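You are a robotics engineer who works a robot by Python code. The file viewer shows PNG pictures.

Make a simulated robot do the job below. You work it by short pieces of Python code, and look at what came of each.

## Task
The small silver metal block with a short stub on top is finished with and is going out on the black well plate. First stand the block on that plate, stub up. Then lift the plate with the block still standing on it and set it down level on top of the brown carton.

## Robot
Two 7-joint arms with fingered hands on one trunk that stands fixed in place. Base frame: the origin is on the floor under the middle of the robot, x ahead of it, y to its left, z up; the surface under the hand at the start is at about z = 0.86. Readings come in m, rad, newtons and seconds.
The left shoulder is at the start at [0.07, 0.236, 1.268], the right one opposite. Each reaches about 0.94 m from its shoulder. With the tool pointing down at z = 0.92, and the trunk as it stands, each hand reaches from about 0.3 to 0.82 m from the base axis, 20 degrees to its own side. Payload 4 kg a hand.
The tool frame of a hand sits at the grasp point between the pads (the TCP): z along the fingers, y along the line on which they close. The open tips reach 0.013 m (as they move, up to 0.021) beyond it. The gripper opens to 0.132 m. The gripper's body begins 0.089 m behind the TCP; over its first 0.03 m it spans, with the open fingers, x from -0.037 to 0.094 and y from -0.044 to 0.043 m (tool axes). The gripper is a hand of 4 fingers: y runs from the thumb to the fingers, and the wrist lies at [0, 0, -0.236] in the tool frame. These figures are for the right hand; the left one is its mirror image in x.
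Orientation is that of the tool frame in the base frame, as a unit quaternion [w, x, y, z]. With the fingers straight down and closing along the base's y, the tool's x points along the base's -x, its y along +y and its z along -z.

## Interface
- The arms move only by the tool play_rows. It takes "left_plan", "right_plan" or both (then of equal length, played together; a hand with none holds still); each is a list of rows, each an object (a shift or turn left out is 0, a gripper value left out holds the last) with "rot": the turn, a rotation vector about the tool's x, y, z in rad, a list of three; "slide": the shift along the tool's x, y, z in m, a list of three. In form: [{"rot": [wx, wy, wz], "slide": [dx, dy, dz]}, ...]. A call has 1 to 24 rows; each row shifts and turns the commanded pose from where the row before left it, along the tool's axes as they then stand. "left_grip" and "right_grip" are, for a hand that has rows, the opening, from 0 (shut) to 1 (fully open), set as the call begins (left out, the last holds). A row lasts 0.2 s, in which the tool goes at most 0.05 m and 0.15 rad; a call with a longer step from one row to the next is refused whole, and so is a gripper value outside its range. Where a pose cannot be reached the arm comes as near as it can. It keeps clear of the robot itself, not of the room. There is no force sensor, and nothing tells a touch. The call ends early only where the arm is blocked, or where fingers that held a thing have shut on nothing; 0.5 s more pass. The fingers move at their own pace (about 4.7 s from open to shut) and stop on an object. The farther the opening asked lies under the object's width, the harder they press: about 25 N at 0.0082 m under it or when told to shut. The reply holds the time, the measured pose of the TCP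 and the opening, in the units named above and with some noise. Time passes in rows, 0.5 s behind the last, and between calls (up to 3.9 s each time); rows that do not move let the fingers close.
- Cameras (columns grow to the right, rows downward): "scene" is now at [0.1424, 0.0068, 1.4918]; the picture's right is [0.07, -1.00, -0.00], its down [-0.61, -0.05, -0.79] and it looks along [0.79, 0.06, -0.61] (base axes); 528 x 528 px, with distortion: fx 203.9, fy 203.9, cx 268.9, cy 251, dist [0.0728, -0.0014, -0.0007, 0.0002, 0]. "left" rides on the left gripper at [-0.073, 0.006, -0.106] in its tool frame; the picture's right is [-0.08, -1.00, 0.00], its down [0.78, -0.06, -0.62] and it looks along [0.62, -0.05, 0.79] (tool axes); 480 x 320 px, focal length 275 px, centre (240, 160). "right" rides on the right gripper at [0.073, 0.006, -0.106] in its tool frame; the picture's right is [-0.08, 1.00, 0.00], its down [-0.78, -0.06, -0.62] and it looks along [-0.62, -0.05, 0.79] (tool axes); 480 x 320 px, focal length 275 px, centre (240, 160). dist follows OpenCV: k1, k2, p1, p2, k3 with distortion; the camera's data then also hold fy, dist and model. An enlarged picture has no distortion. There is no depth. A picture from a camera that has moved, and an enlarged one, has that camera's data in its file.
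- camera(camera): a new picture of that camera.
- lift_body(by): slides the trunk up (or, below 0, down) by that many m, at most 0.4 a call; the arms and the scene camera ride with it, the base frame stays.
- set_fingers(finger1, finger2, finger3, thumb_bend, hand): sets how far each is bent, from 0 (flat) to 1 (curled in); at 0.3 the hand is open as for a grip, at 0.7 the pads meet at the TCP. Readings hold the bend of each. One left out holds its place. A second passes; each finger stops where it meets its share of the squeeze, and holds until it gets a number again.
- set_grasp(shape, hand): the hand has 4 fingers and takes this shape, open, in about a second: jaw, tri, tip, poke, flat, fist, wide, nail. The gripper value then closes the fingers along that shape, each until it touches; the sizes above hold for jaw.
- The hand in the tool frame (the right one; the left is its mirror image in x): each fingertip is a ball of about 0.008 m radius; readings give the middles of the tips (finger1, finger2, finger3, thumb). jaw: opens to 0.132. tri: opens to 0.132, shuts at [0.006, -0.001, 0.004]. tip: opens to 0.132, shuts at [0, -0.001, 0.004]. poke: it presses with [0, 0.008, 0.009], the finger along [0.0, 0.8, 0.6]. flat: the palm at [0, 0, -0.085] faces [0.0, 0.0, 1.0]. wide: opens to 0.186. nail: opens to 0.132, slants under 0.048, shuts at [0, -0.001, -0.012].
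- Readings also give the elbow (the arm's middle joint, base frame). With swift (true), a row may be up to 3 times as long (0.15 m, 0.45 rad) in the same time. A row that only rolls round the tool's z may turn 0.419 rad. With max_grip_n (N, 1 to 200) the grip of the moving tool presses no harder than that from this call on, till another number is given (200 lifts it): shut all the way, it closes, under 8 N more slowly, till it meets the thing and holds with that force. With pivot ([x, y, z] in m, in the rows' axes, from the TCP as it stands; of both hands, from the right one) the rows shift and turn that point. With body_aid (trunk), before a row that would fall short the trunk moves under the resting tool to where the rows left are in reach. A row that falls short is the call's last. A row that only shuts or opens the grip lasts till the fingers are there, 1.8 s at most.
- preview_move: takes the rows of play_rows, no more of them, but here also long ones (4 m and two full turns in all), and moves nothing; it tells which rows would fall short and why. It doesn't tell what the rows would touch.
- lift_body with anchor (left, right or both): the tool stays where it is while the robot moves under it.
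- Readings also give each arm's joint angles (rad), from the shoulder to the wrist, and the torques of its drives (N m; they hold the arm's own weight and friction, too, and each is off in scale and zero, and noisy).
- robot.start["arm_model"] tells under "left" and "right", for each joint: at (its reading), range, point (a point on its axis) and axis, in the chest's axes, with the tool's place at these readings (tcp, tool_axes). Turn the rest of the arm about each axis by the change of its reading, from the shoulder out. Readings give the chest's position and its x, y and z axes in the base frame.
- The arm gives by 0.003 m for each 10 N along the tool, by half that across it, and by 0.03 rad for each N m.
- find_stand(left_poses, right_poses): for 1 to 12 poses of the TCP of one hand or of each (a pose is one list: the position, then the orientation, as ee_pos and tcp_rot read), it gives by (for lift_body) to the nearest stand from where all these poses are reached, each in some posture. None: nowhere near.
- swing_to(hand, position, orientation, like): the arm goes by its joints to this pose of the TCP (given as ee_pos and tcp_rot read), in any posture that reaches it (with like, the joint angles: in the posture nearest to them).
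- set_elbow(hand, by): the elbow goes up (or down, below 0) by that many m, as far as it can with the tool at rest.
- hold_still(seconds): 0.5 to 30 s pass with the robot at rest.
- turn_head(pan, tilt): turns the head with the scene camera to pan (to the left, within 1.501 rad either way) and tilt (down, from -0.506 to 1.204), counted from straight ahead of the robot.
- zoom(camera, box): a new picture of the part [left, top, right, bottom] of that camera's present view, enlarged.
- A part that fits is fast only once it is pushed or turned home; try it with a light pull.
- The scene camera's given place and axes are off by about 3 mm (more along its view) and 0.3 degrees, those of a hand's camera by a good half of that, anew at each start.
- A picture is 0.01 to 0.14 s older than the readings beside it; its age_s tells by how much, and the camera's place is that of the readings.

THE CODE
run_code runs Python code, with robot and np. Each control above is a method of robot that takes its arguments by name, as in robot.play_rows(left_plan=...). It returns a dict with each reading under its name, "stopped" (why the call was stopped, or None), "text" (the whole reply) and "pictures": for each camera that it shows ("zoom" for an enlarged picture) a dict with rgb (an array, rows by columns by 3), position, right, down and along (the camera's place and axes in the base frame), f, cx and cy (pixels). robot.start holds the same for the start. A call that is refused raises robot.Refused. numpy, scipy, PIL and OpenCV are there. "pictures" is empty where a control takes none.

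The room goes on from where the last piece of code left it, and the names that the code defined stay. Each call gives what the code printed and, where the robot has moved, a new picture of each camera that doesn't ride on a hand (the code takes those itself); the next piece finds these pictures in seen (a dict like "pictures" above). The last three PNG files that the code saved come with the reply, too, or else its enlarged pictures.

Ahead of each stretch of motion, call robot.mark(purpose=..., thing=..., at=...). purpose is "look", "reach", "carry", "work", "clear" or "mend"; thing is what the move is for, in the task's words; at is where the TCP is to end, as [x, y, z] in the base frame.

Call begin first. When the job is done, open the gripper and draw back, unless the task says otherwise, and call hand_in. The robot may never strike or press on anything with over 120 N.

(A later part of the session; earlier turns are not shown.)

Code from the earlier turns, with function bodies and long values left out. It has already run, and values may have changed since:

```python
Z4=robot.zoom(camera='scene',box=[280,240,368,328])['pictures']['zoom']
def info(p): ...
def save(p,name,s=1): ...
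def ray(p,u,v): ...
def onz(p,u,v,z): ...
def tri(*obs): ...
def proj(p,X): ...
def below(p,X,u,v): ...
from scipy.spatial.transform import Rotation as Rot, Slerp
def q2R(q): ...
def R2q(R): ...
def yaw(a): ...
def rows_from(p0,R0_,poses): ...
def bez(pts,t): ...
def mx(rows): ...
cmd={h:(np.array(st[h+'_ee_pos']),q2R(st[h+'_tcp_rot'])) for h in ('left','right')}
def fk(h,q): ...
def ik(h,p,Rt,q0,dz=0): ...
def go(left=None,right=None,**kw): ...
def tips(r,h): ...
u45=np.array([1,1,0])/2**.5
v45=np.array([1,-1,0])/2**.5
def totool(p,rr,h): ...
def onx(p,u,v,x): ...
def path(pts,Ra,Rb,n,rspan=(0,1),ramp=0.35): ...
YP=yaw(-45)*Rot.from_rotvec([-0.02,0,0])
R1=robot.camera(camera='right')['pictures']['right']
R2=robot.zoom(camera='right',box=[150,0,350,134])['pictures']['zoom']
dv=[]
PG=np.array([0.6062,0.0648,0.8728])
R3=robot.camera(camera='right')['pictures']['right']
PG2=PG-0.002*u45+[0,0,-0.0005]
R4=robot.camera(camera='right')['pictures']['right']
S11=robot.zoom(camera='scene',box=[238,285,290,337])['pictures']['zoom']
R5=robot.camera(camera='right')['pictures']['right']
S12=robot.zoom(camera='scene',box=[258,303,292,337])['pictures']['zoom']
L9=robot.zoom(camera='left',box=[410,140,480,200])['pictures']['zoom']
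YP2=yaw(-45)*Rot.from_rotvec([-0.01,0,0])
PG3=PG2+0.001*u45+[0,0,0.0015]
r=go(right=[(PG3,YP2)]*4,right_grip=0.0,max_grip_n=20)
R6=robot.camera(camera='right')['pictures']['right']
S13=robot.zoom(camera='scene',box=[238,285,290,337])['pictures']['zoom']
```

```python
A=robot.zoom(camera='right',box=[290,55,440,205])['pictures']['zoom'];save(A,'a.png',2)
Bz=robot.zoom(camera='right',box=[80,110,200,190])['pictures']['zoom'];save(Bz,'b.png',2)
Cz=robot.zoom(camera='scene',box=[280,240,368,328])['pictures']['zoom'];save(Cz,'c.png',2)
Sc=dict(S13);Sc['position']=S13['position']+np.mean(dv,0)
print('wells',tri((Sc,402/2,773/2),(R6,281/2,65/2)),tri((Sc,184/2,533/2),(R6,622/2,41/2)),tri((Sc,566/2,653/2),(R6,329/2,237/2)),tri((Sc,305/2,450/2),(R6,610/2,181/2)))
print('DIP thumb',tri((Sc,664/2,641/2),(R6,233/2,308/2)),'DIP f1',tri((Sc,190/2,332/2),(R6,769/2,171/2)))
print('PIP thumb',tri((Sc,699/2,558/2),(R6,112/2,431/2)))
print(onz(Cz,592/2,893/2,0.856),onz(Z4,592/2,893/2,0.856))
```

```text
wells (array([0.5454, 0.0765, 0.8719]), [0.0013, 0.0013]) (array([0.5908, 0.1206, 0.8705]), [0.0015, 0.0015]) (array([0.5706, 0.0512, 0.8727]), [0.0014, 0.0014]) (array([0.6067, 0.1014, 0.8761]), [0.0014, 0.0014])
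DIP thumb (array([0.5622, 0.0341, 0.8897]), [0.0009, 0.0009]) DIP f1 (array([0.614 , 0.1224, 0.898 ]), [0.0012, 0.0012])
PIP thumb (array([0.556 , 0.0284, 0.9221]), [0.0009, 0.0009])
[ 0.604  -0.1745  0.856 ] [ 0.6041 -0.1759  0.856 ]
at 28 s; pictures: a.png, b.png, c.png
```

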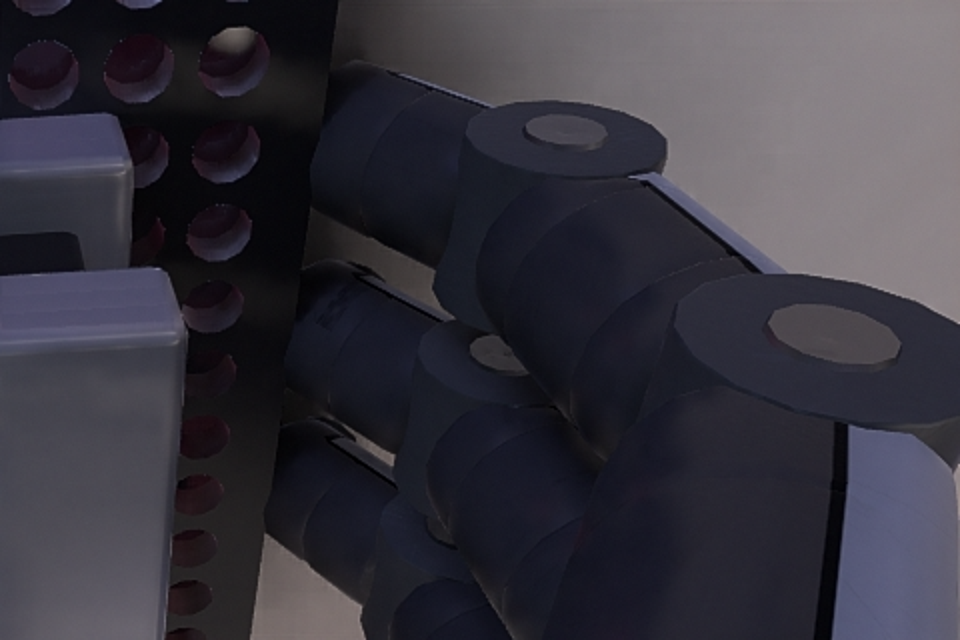

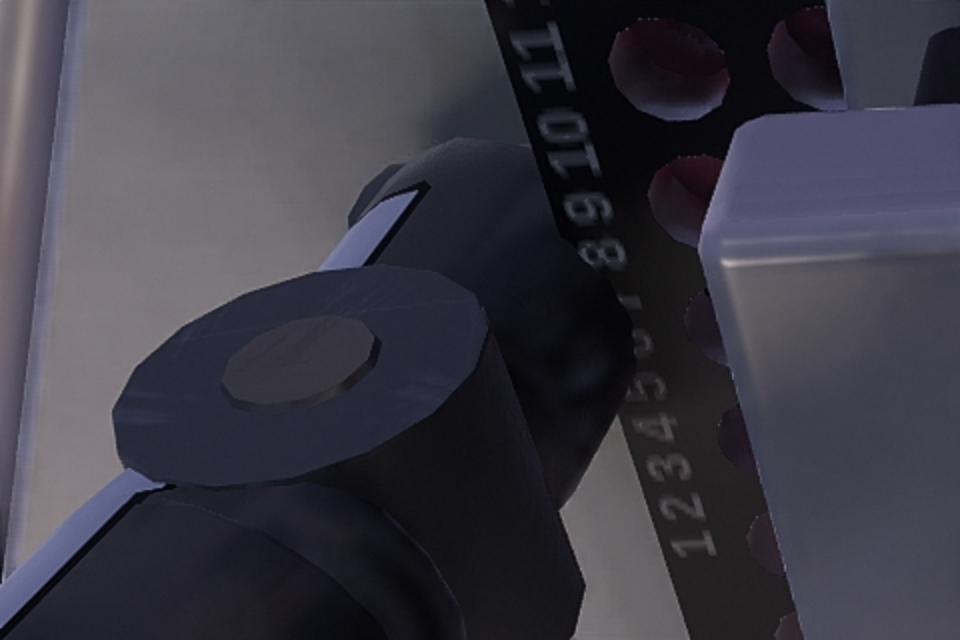

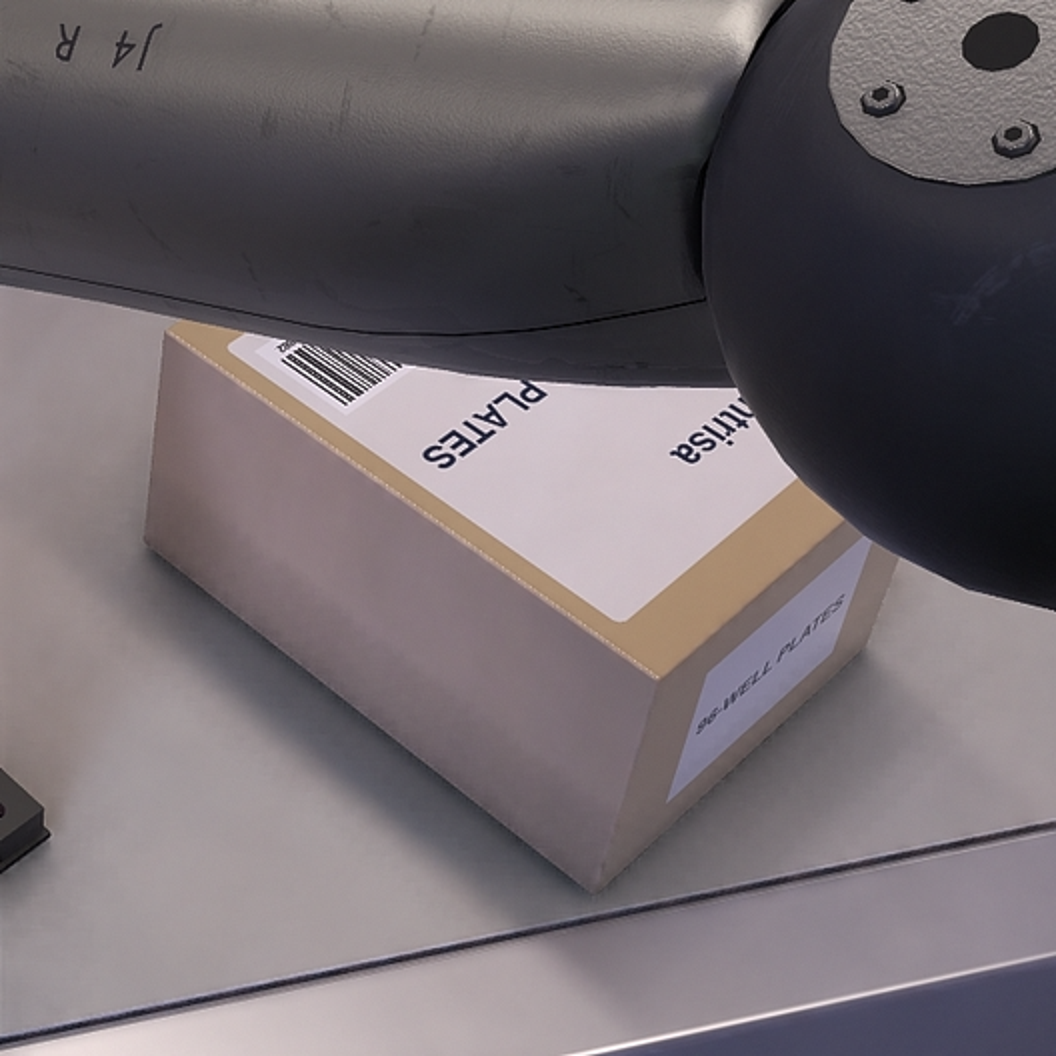

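```python
CT=np.array([0.711,-0.176,0.99])
U=PG3+[0,0,0.022]
pc=path([U,U+[0,0,0.13],[0.60,0.05,1.02],CT+[-0.01,0.02,0.035],CT],YP2,YP2,17,ramp=0.4)
for p,_ in pc: print(p,'gap to carton side',round(0.552-0.064-p@v45,3),'over top',round(p[2]-PG3[2]-0.0985,3))
t=robot.preview_move(right_plan=rows_from(*cmd['right'],[(U,YP2)]+pc+[(CT+[0,0,-0.018],YP2),(CT+[0,0,0.06],YP2)]))['text'];print(t)
robot.mark(purpose='carry',thing='black well plate with the block on it',at=[0.710,-0.177,0.972])
r=go(right=path([PG3,U],YP2,YP2,5))
R7=robot.camera(camera='right')['pictures']['right'];save(R7,'a.png',2)
S14=robot.zoom(camera='scene',box=[238,285,290,337])['pictures']['zoom'];save(S14,'b.png',2)
```

```text
[0.6055 0.0641 0.8984] gap to carton side 0.105 over top -0.074
[0.6055 0.0641 0.9061] gap to carton side 0.105 over top -0.066
[0.6055 0.0638 0.9189] gap to carton side 0.105 over top -0.053
[0.6055 0.0629 0.9367] gap to carton side 0.104 over top -0.036
[0.6062 0.0596 0.9594] gap to carton side 0.102 over top -0.013
[0.6096 0.0488 0.9847] gap to carton side 0.092 over top 0.012
[0.6189 0.0243 1.0039] gap to carton side 0.068 over top 0.032
[ 0.6318 -0.0064  1.0124] gap to carton side 0.037 over top 0.04
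[ 0.6457 -0.0378  1.0153] gap to carton side 0.005 over top 0.043
[ 0.66   -0.0691  1.0153] gap to carton side -0.028 over top 0.043
[ 0.6738 -0.0987  1.0134] gap to carton side -0.058 over top 0.041
[ 0.6856 -0.1236  1.0102] gap to carton side -0.084 over top 0.038
[ 0.6953 -0.1438  1.0062] gap to carton side -0.105 over top 0.034
[ 0.7027 -0.159   1.0015] gap to carton side -0.121 over top 0.029
[ 0.7077 -0.1694  0.9964] gap to carton side -0.132 over top 0.024
[ 0.7103 -0.1747  0.9919] gap to carton side -0.138 over top 0.02
[ 0.711 -0.176  0.99 ] gap to carton side -0.139 over top 0.018
every row is in reach
right fingertips at the last pose, as now bent (base frame): [[0.723, -0.129, 1.046], [0.74, -0.146, 1.046], [0.755, -0.163, 1.046], [0.673, -0.212, 1.047]]
right pos [0.604, 0.0633, 0.8952] err [-0.0015 -0.0008 -0.0006] rot err [ 0.0009 -0.0049  0.0032] open 0.0741
 tips [[0.0236, 0.0443, 0.0042], [-0.0005, 0.0429, 0.0045], [-0.0227, 0.0431, 0.0049], [-0.0004, -0.0493, 0.0027]] 
 q [1.707, -0.188, -2.119, 0.972, -1.138, 0.415, 2.002] 
 tau [24.92, -1.25, 6.05, -2.92, 0.1, -0.25, -0.15]
stopped None clock 29.6 chest [0.0044, 0.0022, 1.2675] []
at 30 s; pictures: scene, a.png, b.png
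```

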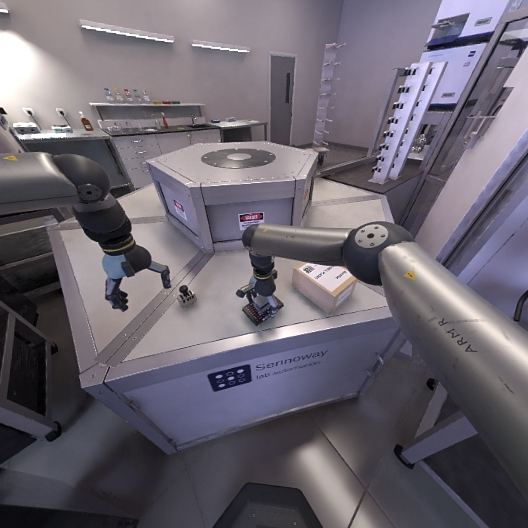

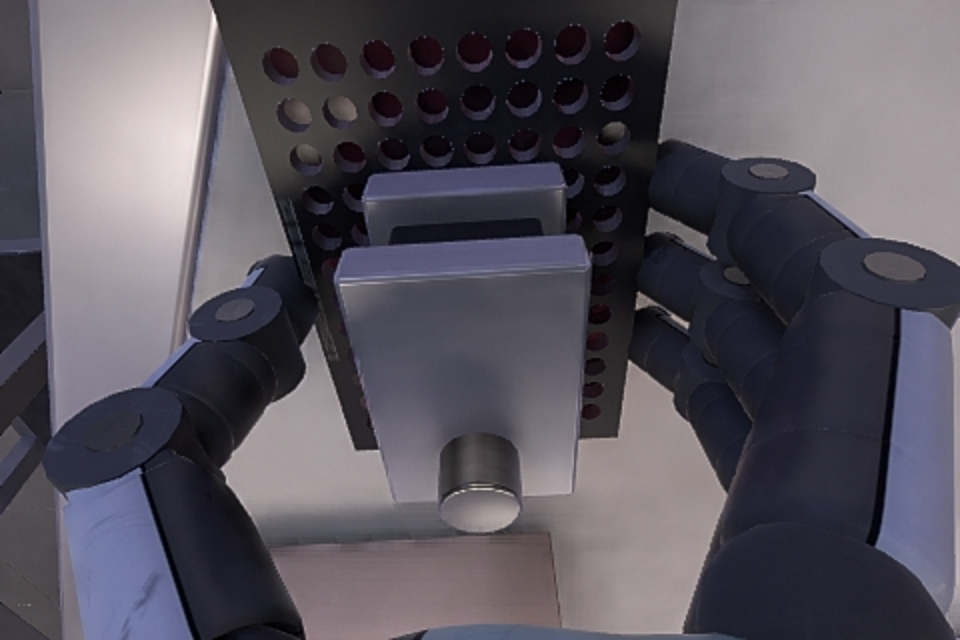

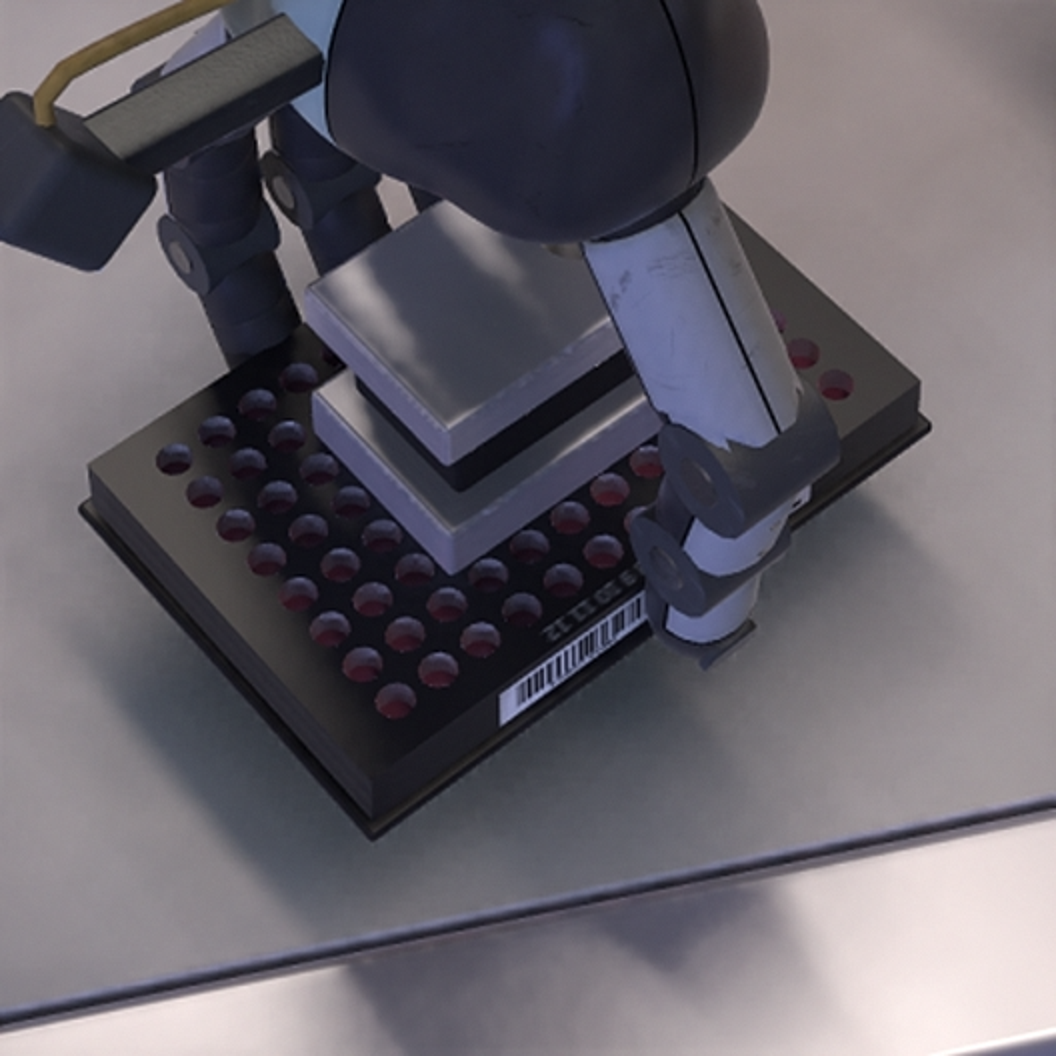

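```python
r=go(right=pc)
R8=robot.camera(camera='right')['pictures']['right'];save(R8,'a.png',2)
S15=robot.zoom(camera='scene',box=[280,235,368,323])['pictures']['zoom'];save(S15,'b.png',2)
```

```text
right pos [0.7078, -0.1752, 0.9908] err [-0.0032  0.0008  0.0008] rot err [-0.0009 -0.0042  0.0058] open 0.0737
 tips [[0.0236, 0.0443, 0.0042], [-0.0005, 0.0429, 0.0045], [-0.0227, 0.0431, 0.0049], [-0.0004, -0.0493, 0.0027]] 
 q [1.859, 0.101, -2.337, 0.806, -1.185, 0.703, 1.518] 
 tau [28.33, -2.03, 4.78, -4.8, 0.2, -0.34, -0.13]
stopped None clock 33.9 chest [0.0059, 0.0013, 1.2673] []
at 34 s; pictures: scene, a.png, b.png
```

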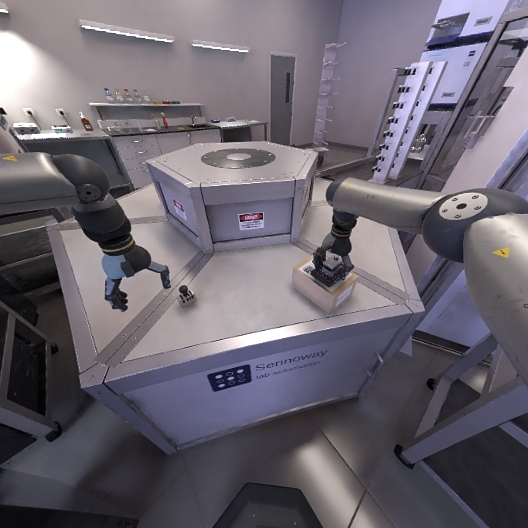

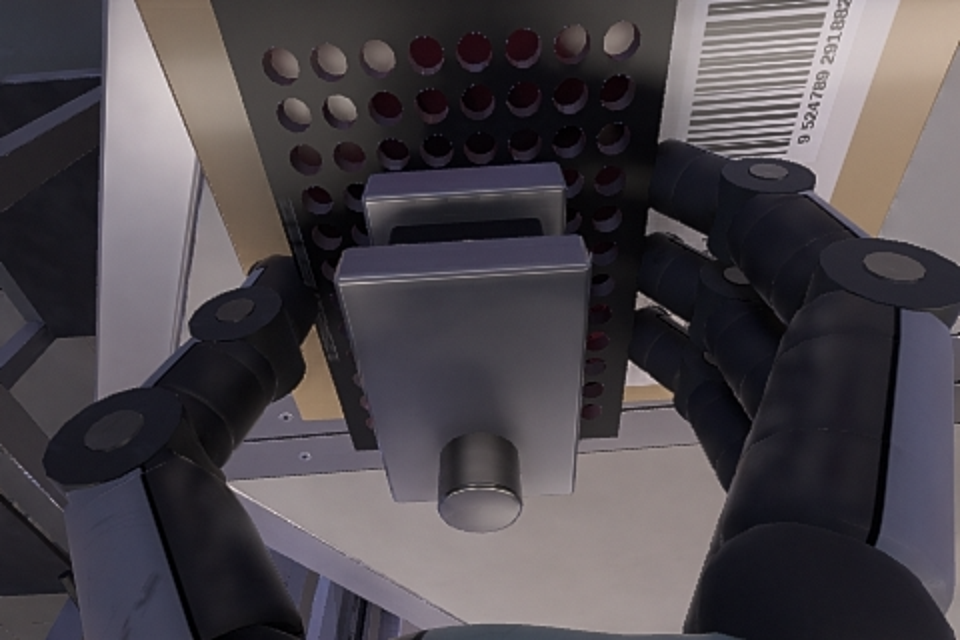

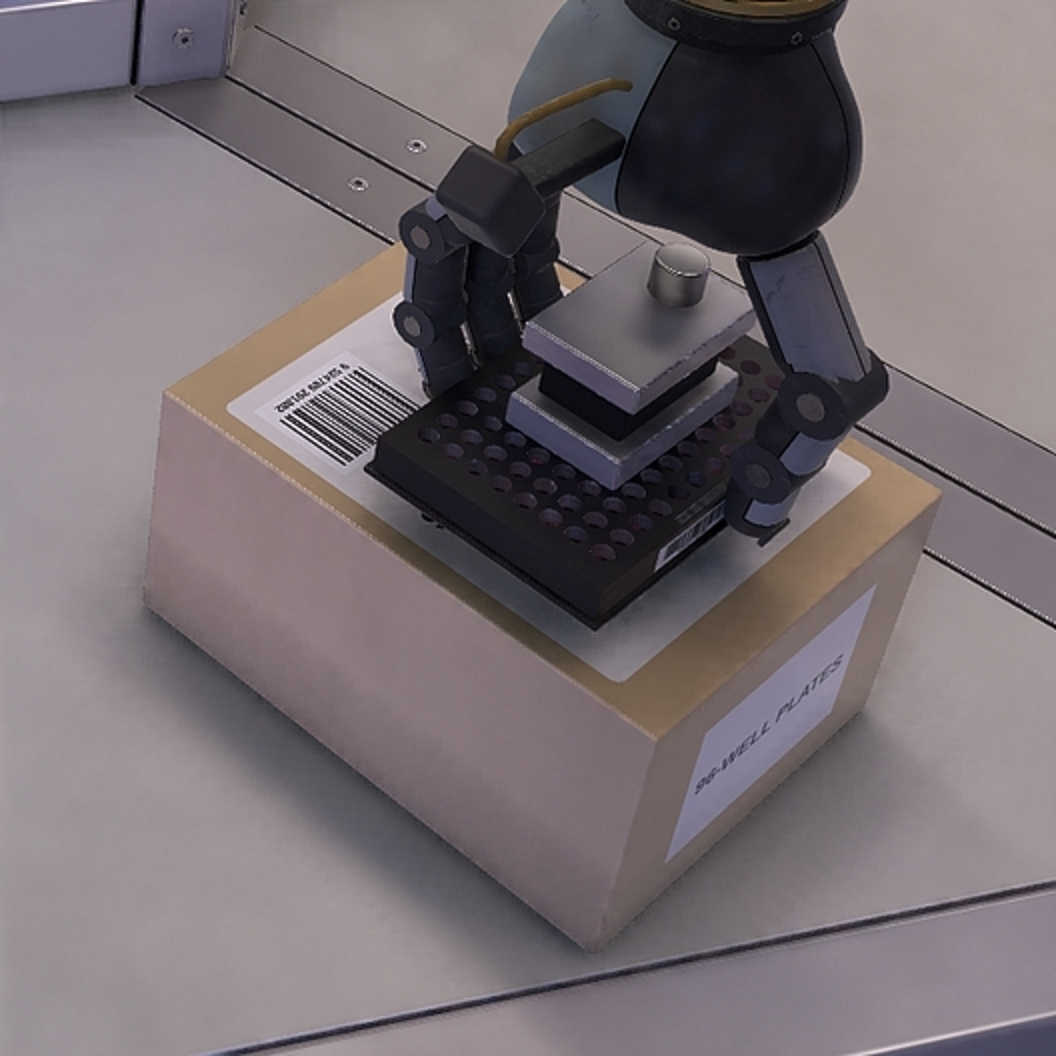

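```python
Sc=dict(S15);Sc['position']=S15['position']+np.mean(dv,0)
print('corner',tri((Sc,942/2,493/2),(R8,300/2,421/2)))
print('barcode',tri((Sc,344/2,466/2),(R8,712/2,-2/2)),'9',tri((Sc,345/2,367/2),(R8,804/2,140/2)))
print('wells',tri((Sc,603/2,552/2),(R8,281/2,65/2)),tri((Sc,429/2,436/2),(R8,621/2,40/2)))
for z in (0.952,0.955,0.958,0.961):
    a=[onz(R8,u/2,v/2,z)@u45 for u,v in [(134,0),(245,275),(300,421)]];b=[onz(R8,u/2,v/2,z)@u45 for u,v in [(959,28),(879,236)]]
    f=[onz(R8,u/2,v/2,z)@v45 for u,v in [(300,421),(672,399)]]
    print(z,np.array(a),np.array(b),np.mean(b)-np.mean(a),np.array(f))
for z in (0.986,0.988,0.990):
    W=np.array([onz(R8,281/2,65/2,z),onz(R8,621/2,40/2,z),onz(R8,591/2,411/2,z)]);c=(W[0]+W[2])/2
    print(z,np.linalg.norm(W[0]-W[1]),np.linalg.norm(W[2]-W[1]),c@u45,c@v45)
for z in (0.956,0.958,0.96):
    C=np.array([onz(Sc,u/2,v/2,z) for u,v in [(164,392),(656,741),(942,493)]]);c=(C[0]+C[2])/2
    print(z,np.linalg.norm(C[0]-C[1]),np.linalg.norm(C[2]-C[1]),c@u45,c@v45,below(Sc,C[1],594/2,955/2)[2],below(Sc,C[0],143/2,603/2)[2])
W=np.array([onz(Sc,603/2,552/2,0.9905),onz(Sc,429/2,436/2,0.9905)]);c=W.mean(0)+0.0495*v45;print(c@u45,c@v45)
```

```text
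corner (array([ 0.7105, -0.2781,  0.9597]), [0.0012, 0.0012])
barcode (array([ 0.7149, -0.0977,  0.9516]), [0.0009, 0.0009]) 9 (array([ 0.7629, -0.1013,  0.9508]), [0.0005, 0.0005])
wells (array([ 0.6491, -0.1615,  0.9873]), [0.0011, 0.0011]) (array([ 0.6951, -0.1176,  0.9849]), [0.0009, 0.0009])
0.952 [0.3024 0.3025 0.301 ] [0.4959 0.498 ] 0.19499822868354078 [0.7093 0.7092]
0.955 [0.3041 0.3041 0.3026] [0.4935 0.4956] 0.19098040803758864 [0.706  0.7059]
0.958 [0.3057 0.3057 0.3043] [0.4912 0.4932] 0.18696258739163657 [0.7027 0.7027]
0.961 [0.3073 0.3073 0.3059] [0.4888 0.4908] 0.18294476674568444 [0.6995 0.6994]
0.986 0.06373718370172816 0.10056284039742408 0.3751460123943947 0.6248273451925747
0.988 0.06259494026621329 0.09876063895661001 0.37525959834521455 0.6235026059099558
0.99 0.061452696830698525 0.09695843751579594 0.3753731842960344 0.6221778666273368
0.956 0.18843097976961115 0.1484980167991741 0.40098275437115843 0.6270281859117869 0.8576246343080803 0.8570179911665847
0.958 0.18773099521083775 0.1479463754560415 0.39990176268233146 0.6250590396768666 0.8599900797196165 0.8593856901397815
0.96 0.18703101065206415 0.14739473411290877 0.39882077099350444 0.6230898934419461 0.8623555251311524 0.8617533891129786
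0.37486080695112783 0.618573407046545
at 34 s; pictures: none, as the robot has not moved
```

```python
CD=CT+0.005*v45+0.005*u45;CD[2]=0.9722
pd=path([CT,[CD[0],CD[1],0.988],[CD[0],CD[1],0.984],CD],YP2,YP2,6,ramp=0.45)
EX=np.array([0.58,-0.31,1.11])
px=path([CD,CD+[0,0,0.085],CD+[-0.01,-0.01,0.13],EX],YP2,yaw(-35),10,(0.3,1))
print(np.array([p for p,_ in px]))
t=robot.preview_move(right_plan=rows_from(*cmd['right'],pd+px))['text'];print(t)
if t.startswith('every'):
    robot.mark(purpose='carry',thing='black well plate with the block on it',at=[0.716,-0.175,0.973])
    r=go(right=pd)
    R9=robot.camera(camera='right')['pictures']['right'];save(R9,'a.png',2)
    S16=robot.zoom(camera='scene',box=[300,252,360,312])['pictures']['zoom'];save(S16,'b.png',2)
```

```text
[[ 0.7181 -0.176   0.9784]
 [ 0.7177 -0.1764  0.9968]
 [ 0.7148 -0.1792  1.027 ]
 [ 0.7018 -0.1918  1.0634]
 [ 0.6769 -0.216   1.0873]
 [ 0.6478 -0.2443  1.0996]
 [ 0.6188 -0.2724  1.106 ]
 [ 0.5972 -0.2933  1.1087]
 [ 0.5842 -0.3059  1.1097]
 [ 0.58   -0.31    1.11  ]]
every row is in reach
right fingertips at the last pose, as now bent (base frame): [[0.584, -0.262, 1.106], [0.602, -0.276, 1.106], [0.621, -0.289, 1.106], [0.549, -0.352, 1.108]]
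right pos [0.7147, -0.1759, 0.9737] err [-0.0034  0.0001  0.0015] rot err [-0.0009 -0.0042  0.0039] open 0.0737
 tips [[0.0236, 0.0443, 0.0042], [-0.0005, 0.0429, 0.0045], [-0.0227, 0.0431, 0.0049], [-0.0004, -0.0493, 0.0027]] 
 q [1.81, 0.065, -2.377, 0.719, -1.162, 0.737, 1.501] 
 tau [26.2, -2.31, 3.63, -5.1, 0.14, -0.2, -0.15]
stopped None clock 35.3 chest [0.0056, 0.0015, 1.2674] []
at 35 s; pictures: scene, a.png, b.png
```

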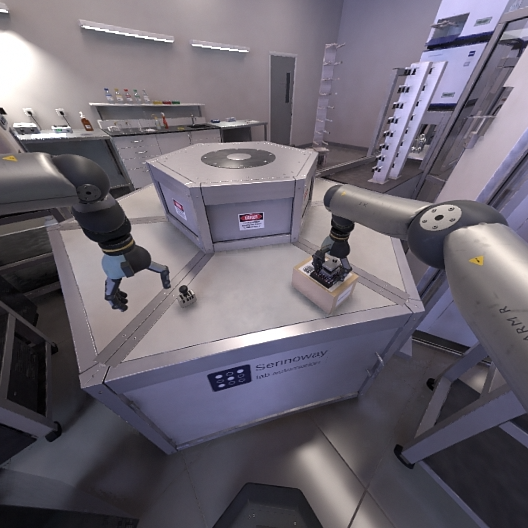

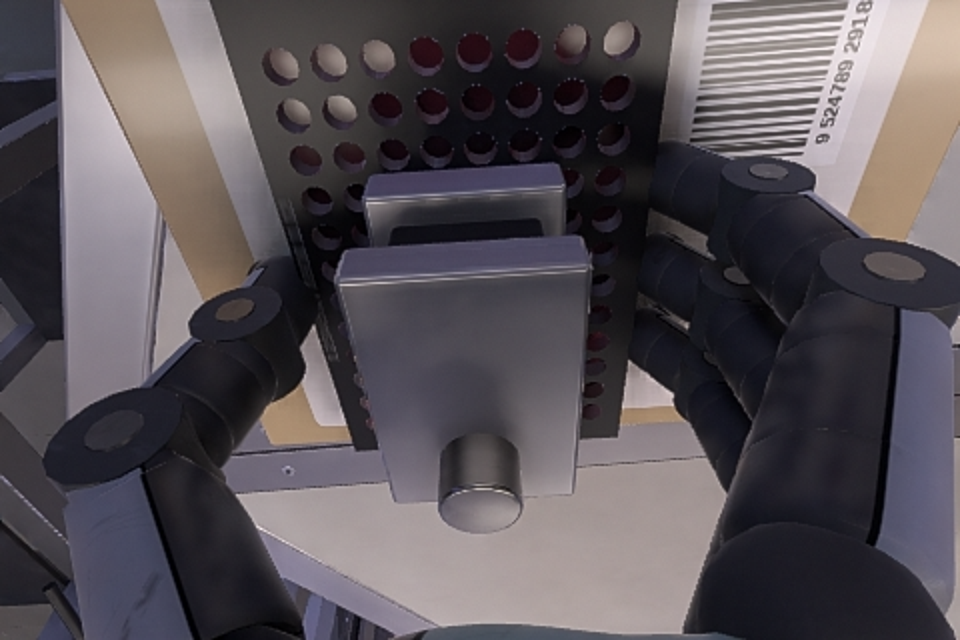

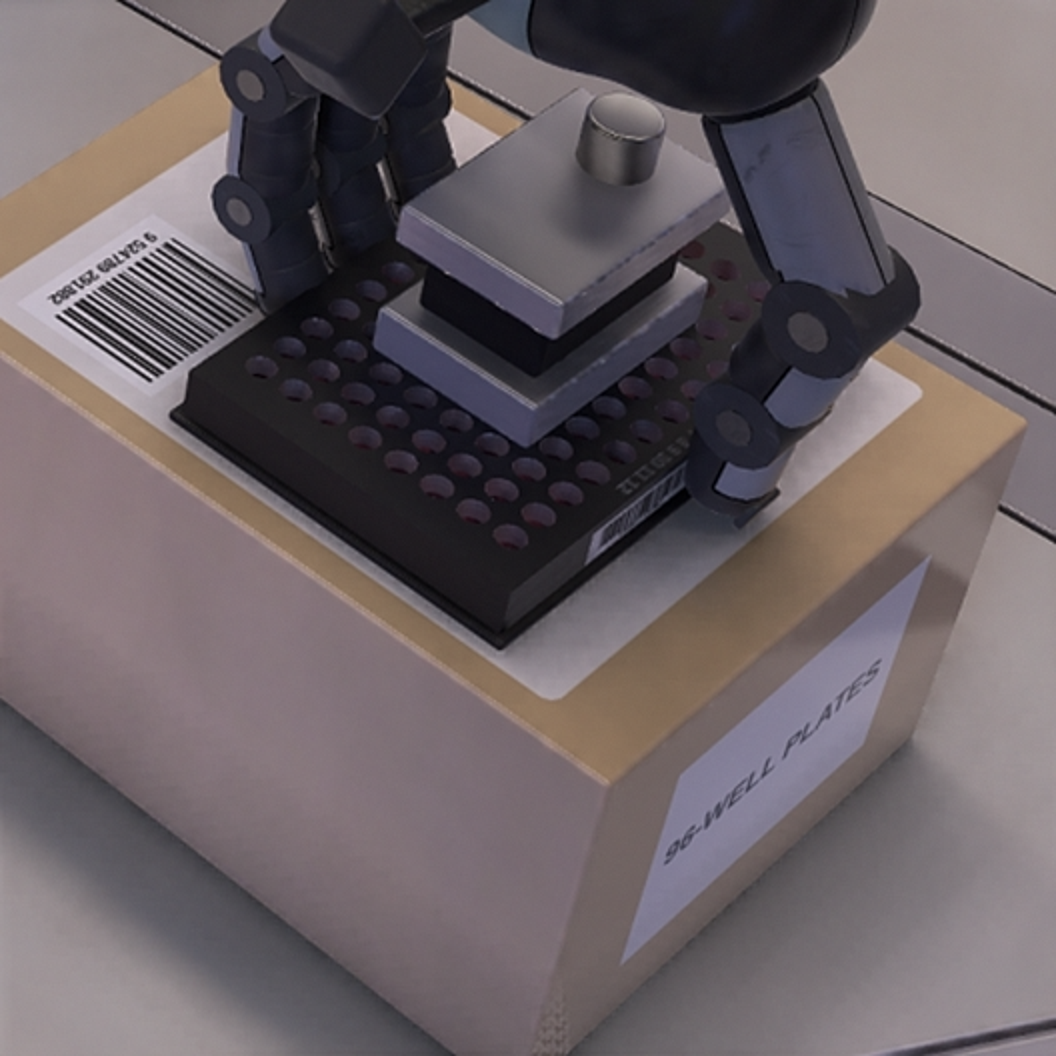

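```python
from scipy.optimize import brentq
def clen(p,A_,B_,z): return np.mean([onz(p,u/2,v/2,z)@u45 for u,v in B_])-np.mean([onz(p,u/2,v/2,z)@u45 for u,v in A_])
zc=brentq(lambda z:clen(R9,[(62,0),(203,300)],[(959,130),(920,238)],z)-0.1878,0.94,0.98)
zp=brentq(lambda z:np.linalg.norm(onz(R9,281/2,66/2,z)-onz(R9,621/2,41/2,z))-0.063,0.95,0.99)
print(zc,zp,'gap',zp-0.01435-zc)
if zp-0.01435-zc<0.002:
    robot.mark(purpose='clear',thing='black well plate with the block on it',at=[float(x) for x in EX])
    r=go(right=[(CD,YP2)],right_grip=0.8)
    R10=robot.camera(camera='right')['pictures']['right'];save(R10,'a.png',2)
    S17=robot.zoom(camera='scene',box=[300,252,360,312])['pictures']['zoom'];save(S17,'b.png',2)
```

```text
0.9578084737575261 0.9700342821950156 gap -0.0021241915625104246
right pos [0.7158, -0.1764, 0.9737] err [-0.0023 -0.0004  0.0015] rot err [-0.0028 -0.0034  0.0039] open 0.1083
 tips [[0.0235, 0.0613, 0.0044], [0.0001, 0.0608, 0.0049], [-0.0238, 0.0608, 0.0052], [-0.0002, -0.0653, 0.0027]] 
 q [1.806, 0.061, -2.382, 0.714, -1.162, 0.742, 1.499] 
 tau [26.03, -1.58, 4.02, -4.69, 0.33, -0.34, -0.07]
stopped None clock 37.2 chest [0.0054, 0.0015, 1.2673] []
at 37 s; pictures: scene, a.png, b.png
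```

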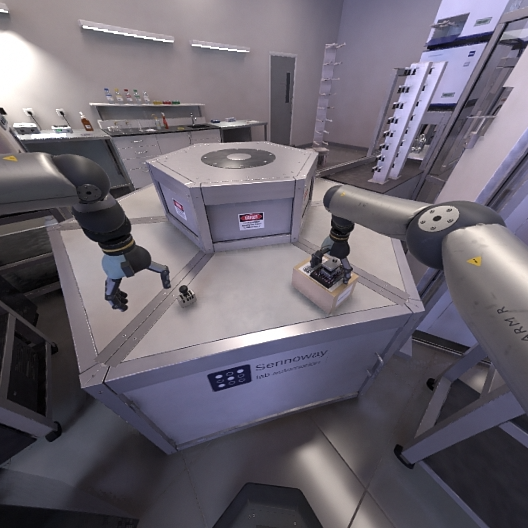

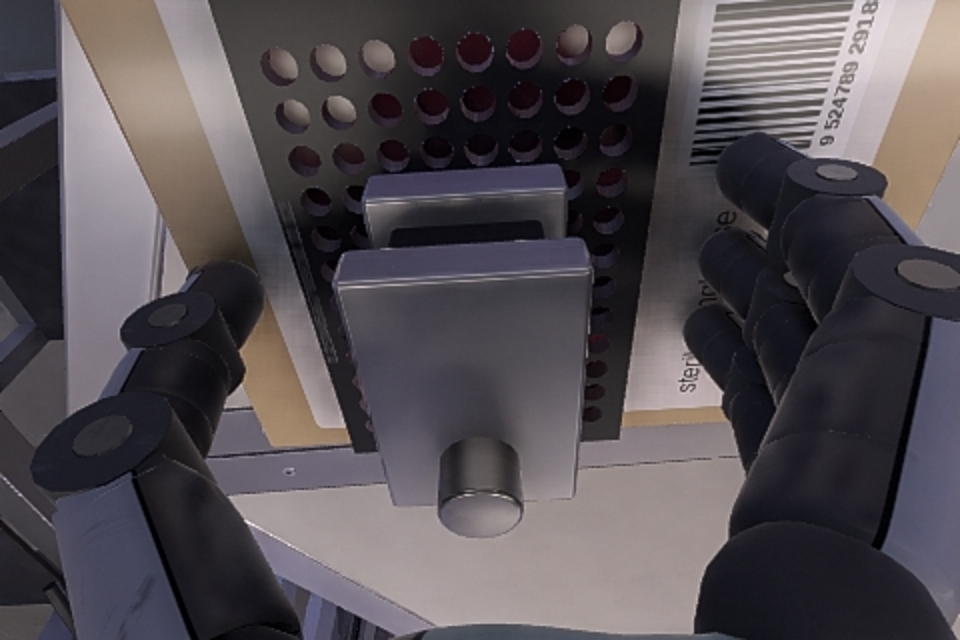

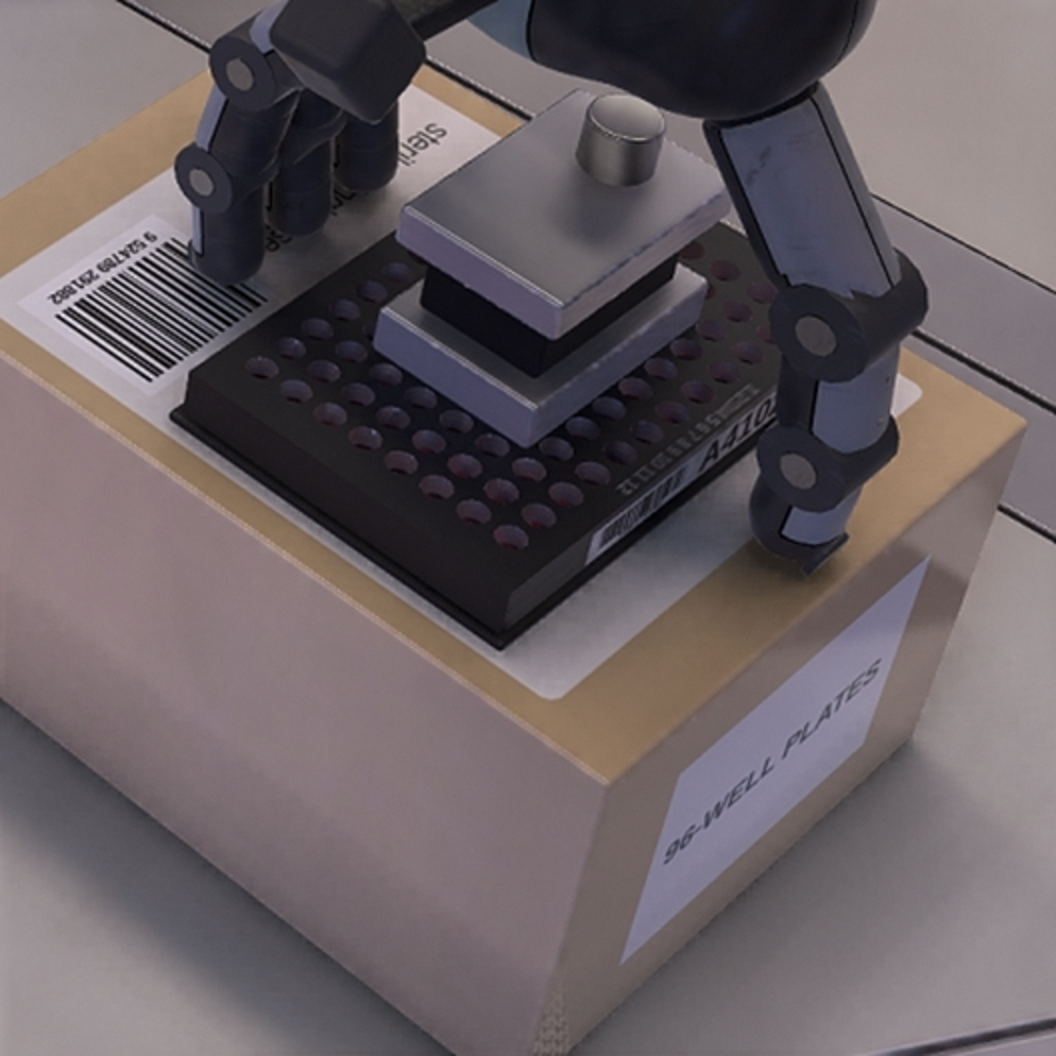

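```python
t=robot.preview_move(right_plan=rows_from(*cmd['right'],px))['text'];print(t)
if t.startswith('every'):
    r=go(right=px)
    S18=robot.zoom(camera='scene',box=[280,235,368,323])['pictures']['zoom'];save(S18,'a.png',2)
    S19=robot.zoom(camera='scene',box=[165,270,245,340])['pictures']['zoom'];save(S19,'b.png',1)
```

```text
every row is in reach
right fingertips at the last pose, as now bent (base frame): [[0.594, -0.248, 1.106], [0.613, -0.261, 1.106], [0.631, -0.274, 1.106], [0.54, -0.364, 1.108]]
right pos [0.5777, -0.3105, 1.1108] err [-0.0023 -0.0005  0.0008] rot err [ 0.0032 -0.0031 -0.0029] open 0.1054
 tips [[0.0232, 0.0598, 0.0048], [0.0001, 0.0608, 0.0049], [-0.0238, 0.0608, 0.0052], [0.0001, -0.0625, 0.0041]] 
 q [2.292, 0.644, -2.274, 1.527, -1.37, 0.562, 1.353] 
 tau [19.36, -7.67, 7.49, -3.72, 0.06, -0.17, -0.19]
stopped None clock 40.3 chest [0.0039, 0.0007, 1.267] []
at 40 s; pictures: scene, a.png, b.png
```

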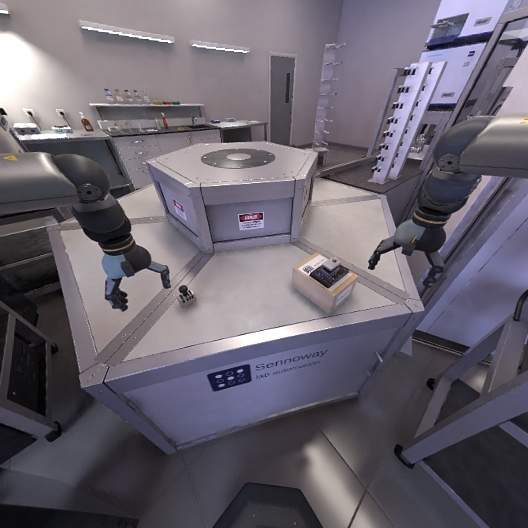

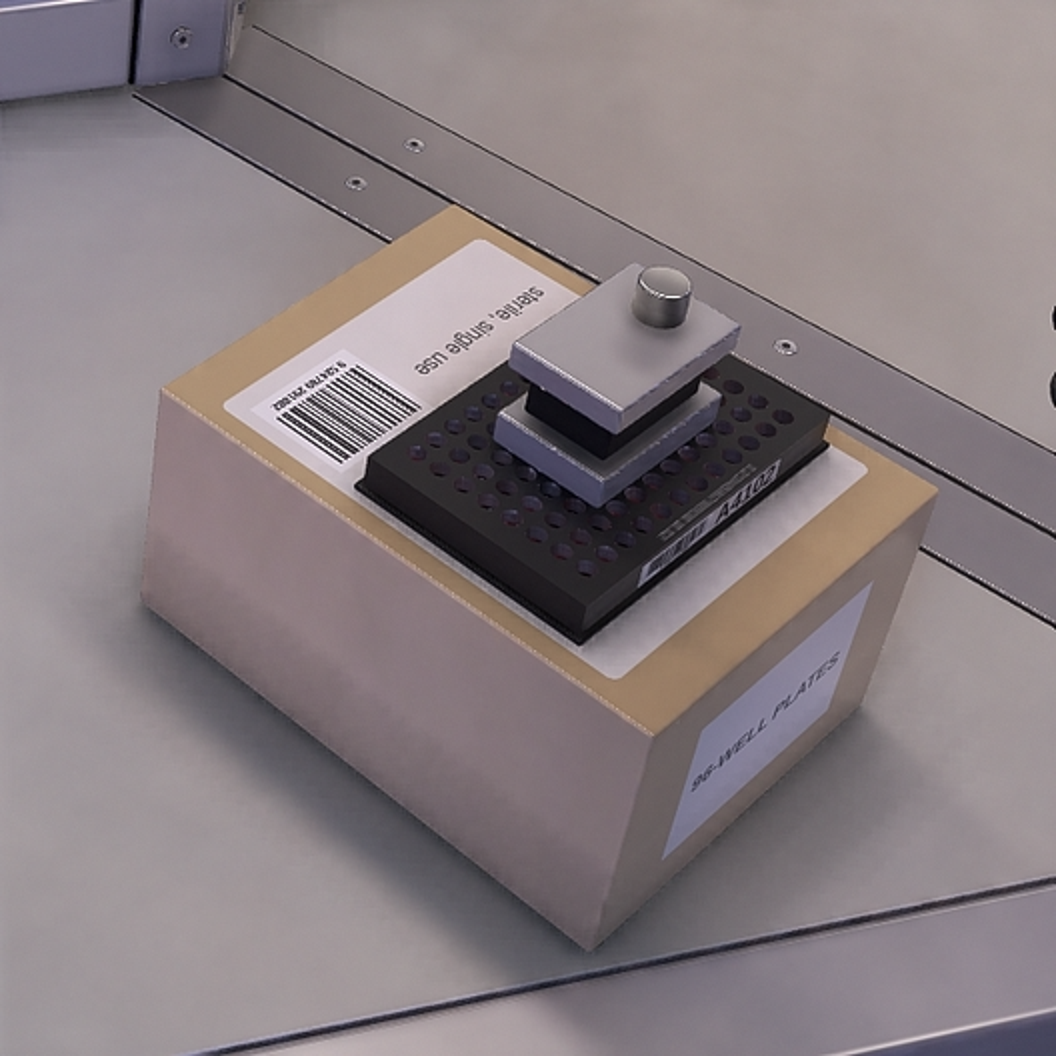

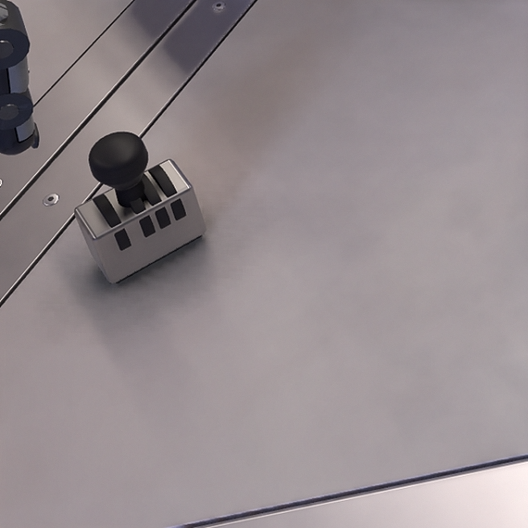

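Request:
hand_in()

```text
Handed in.
```

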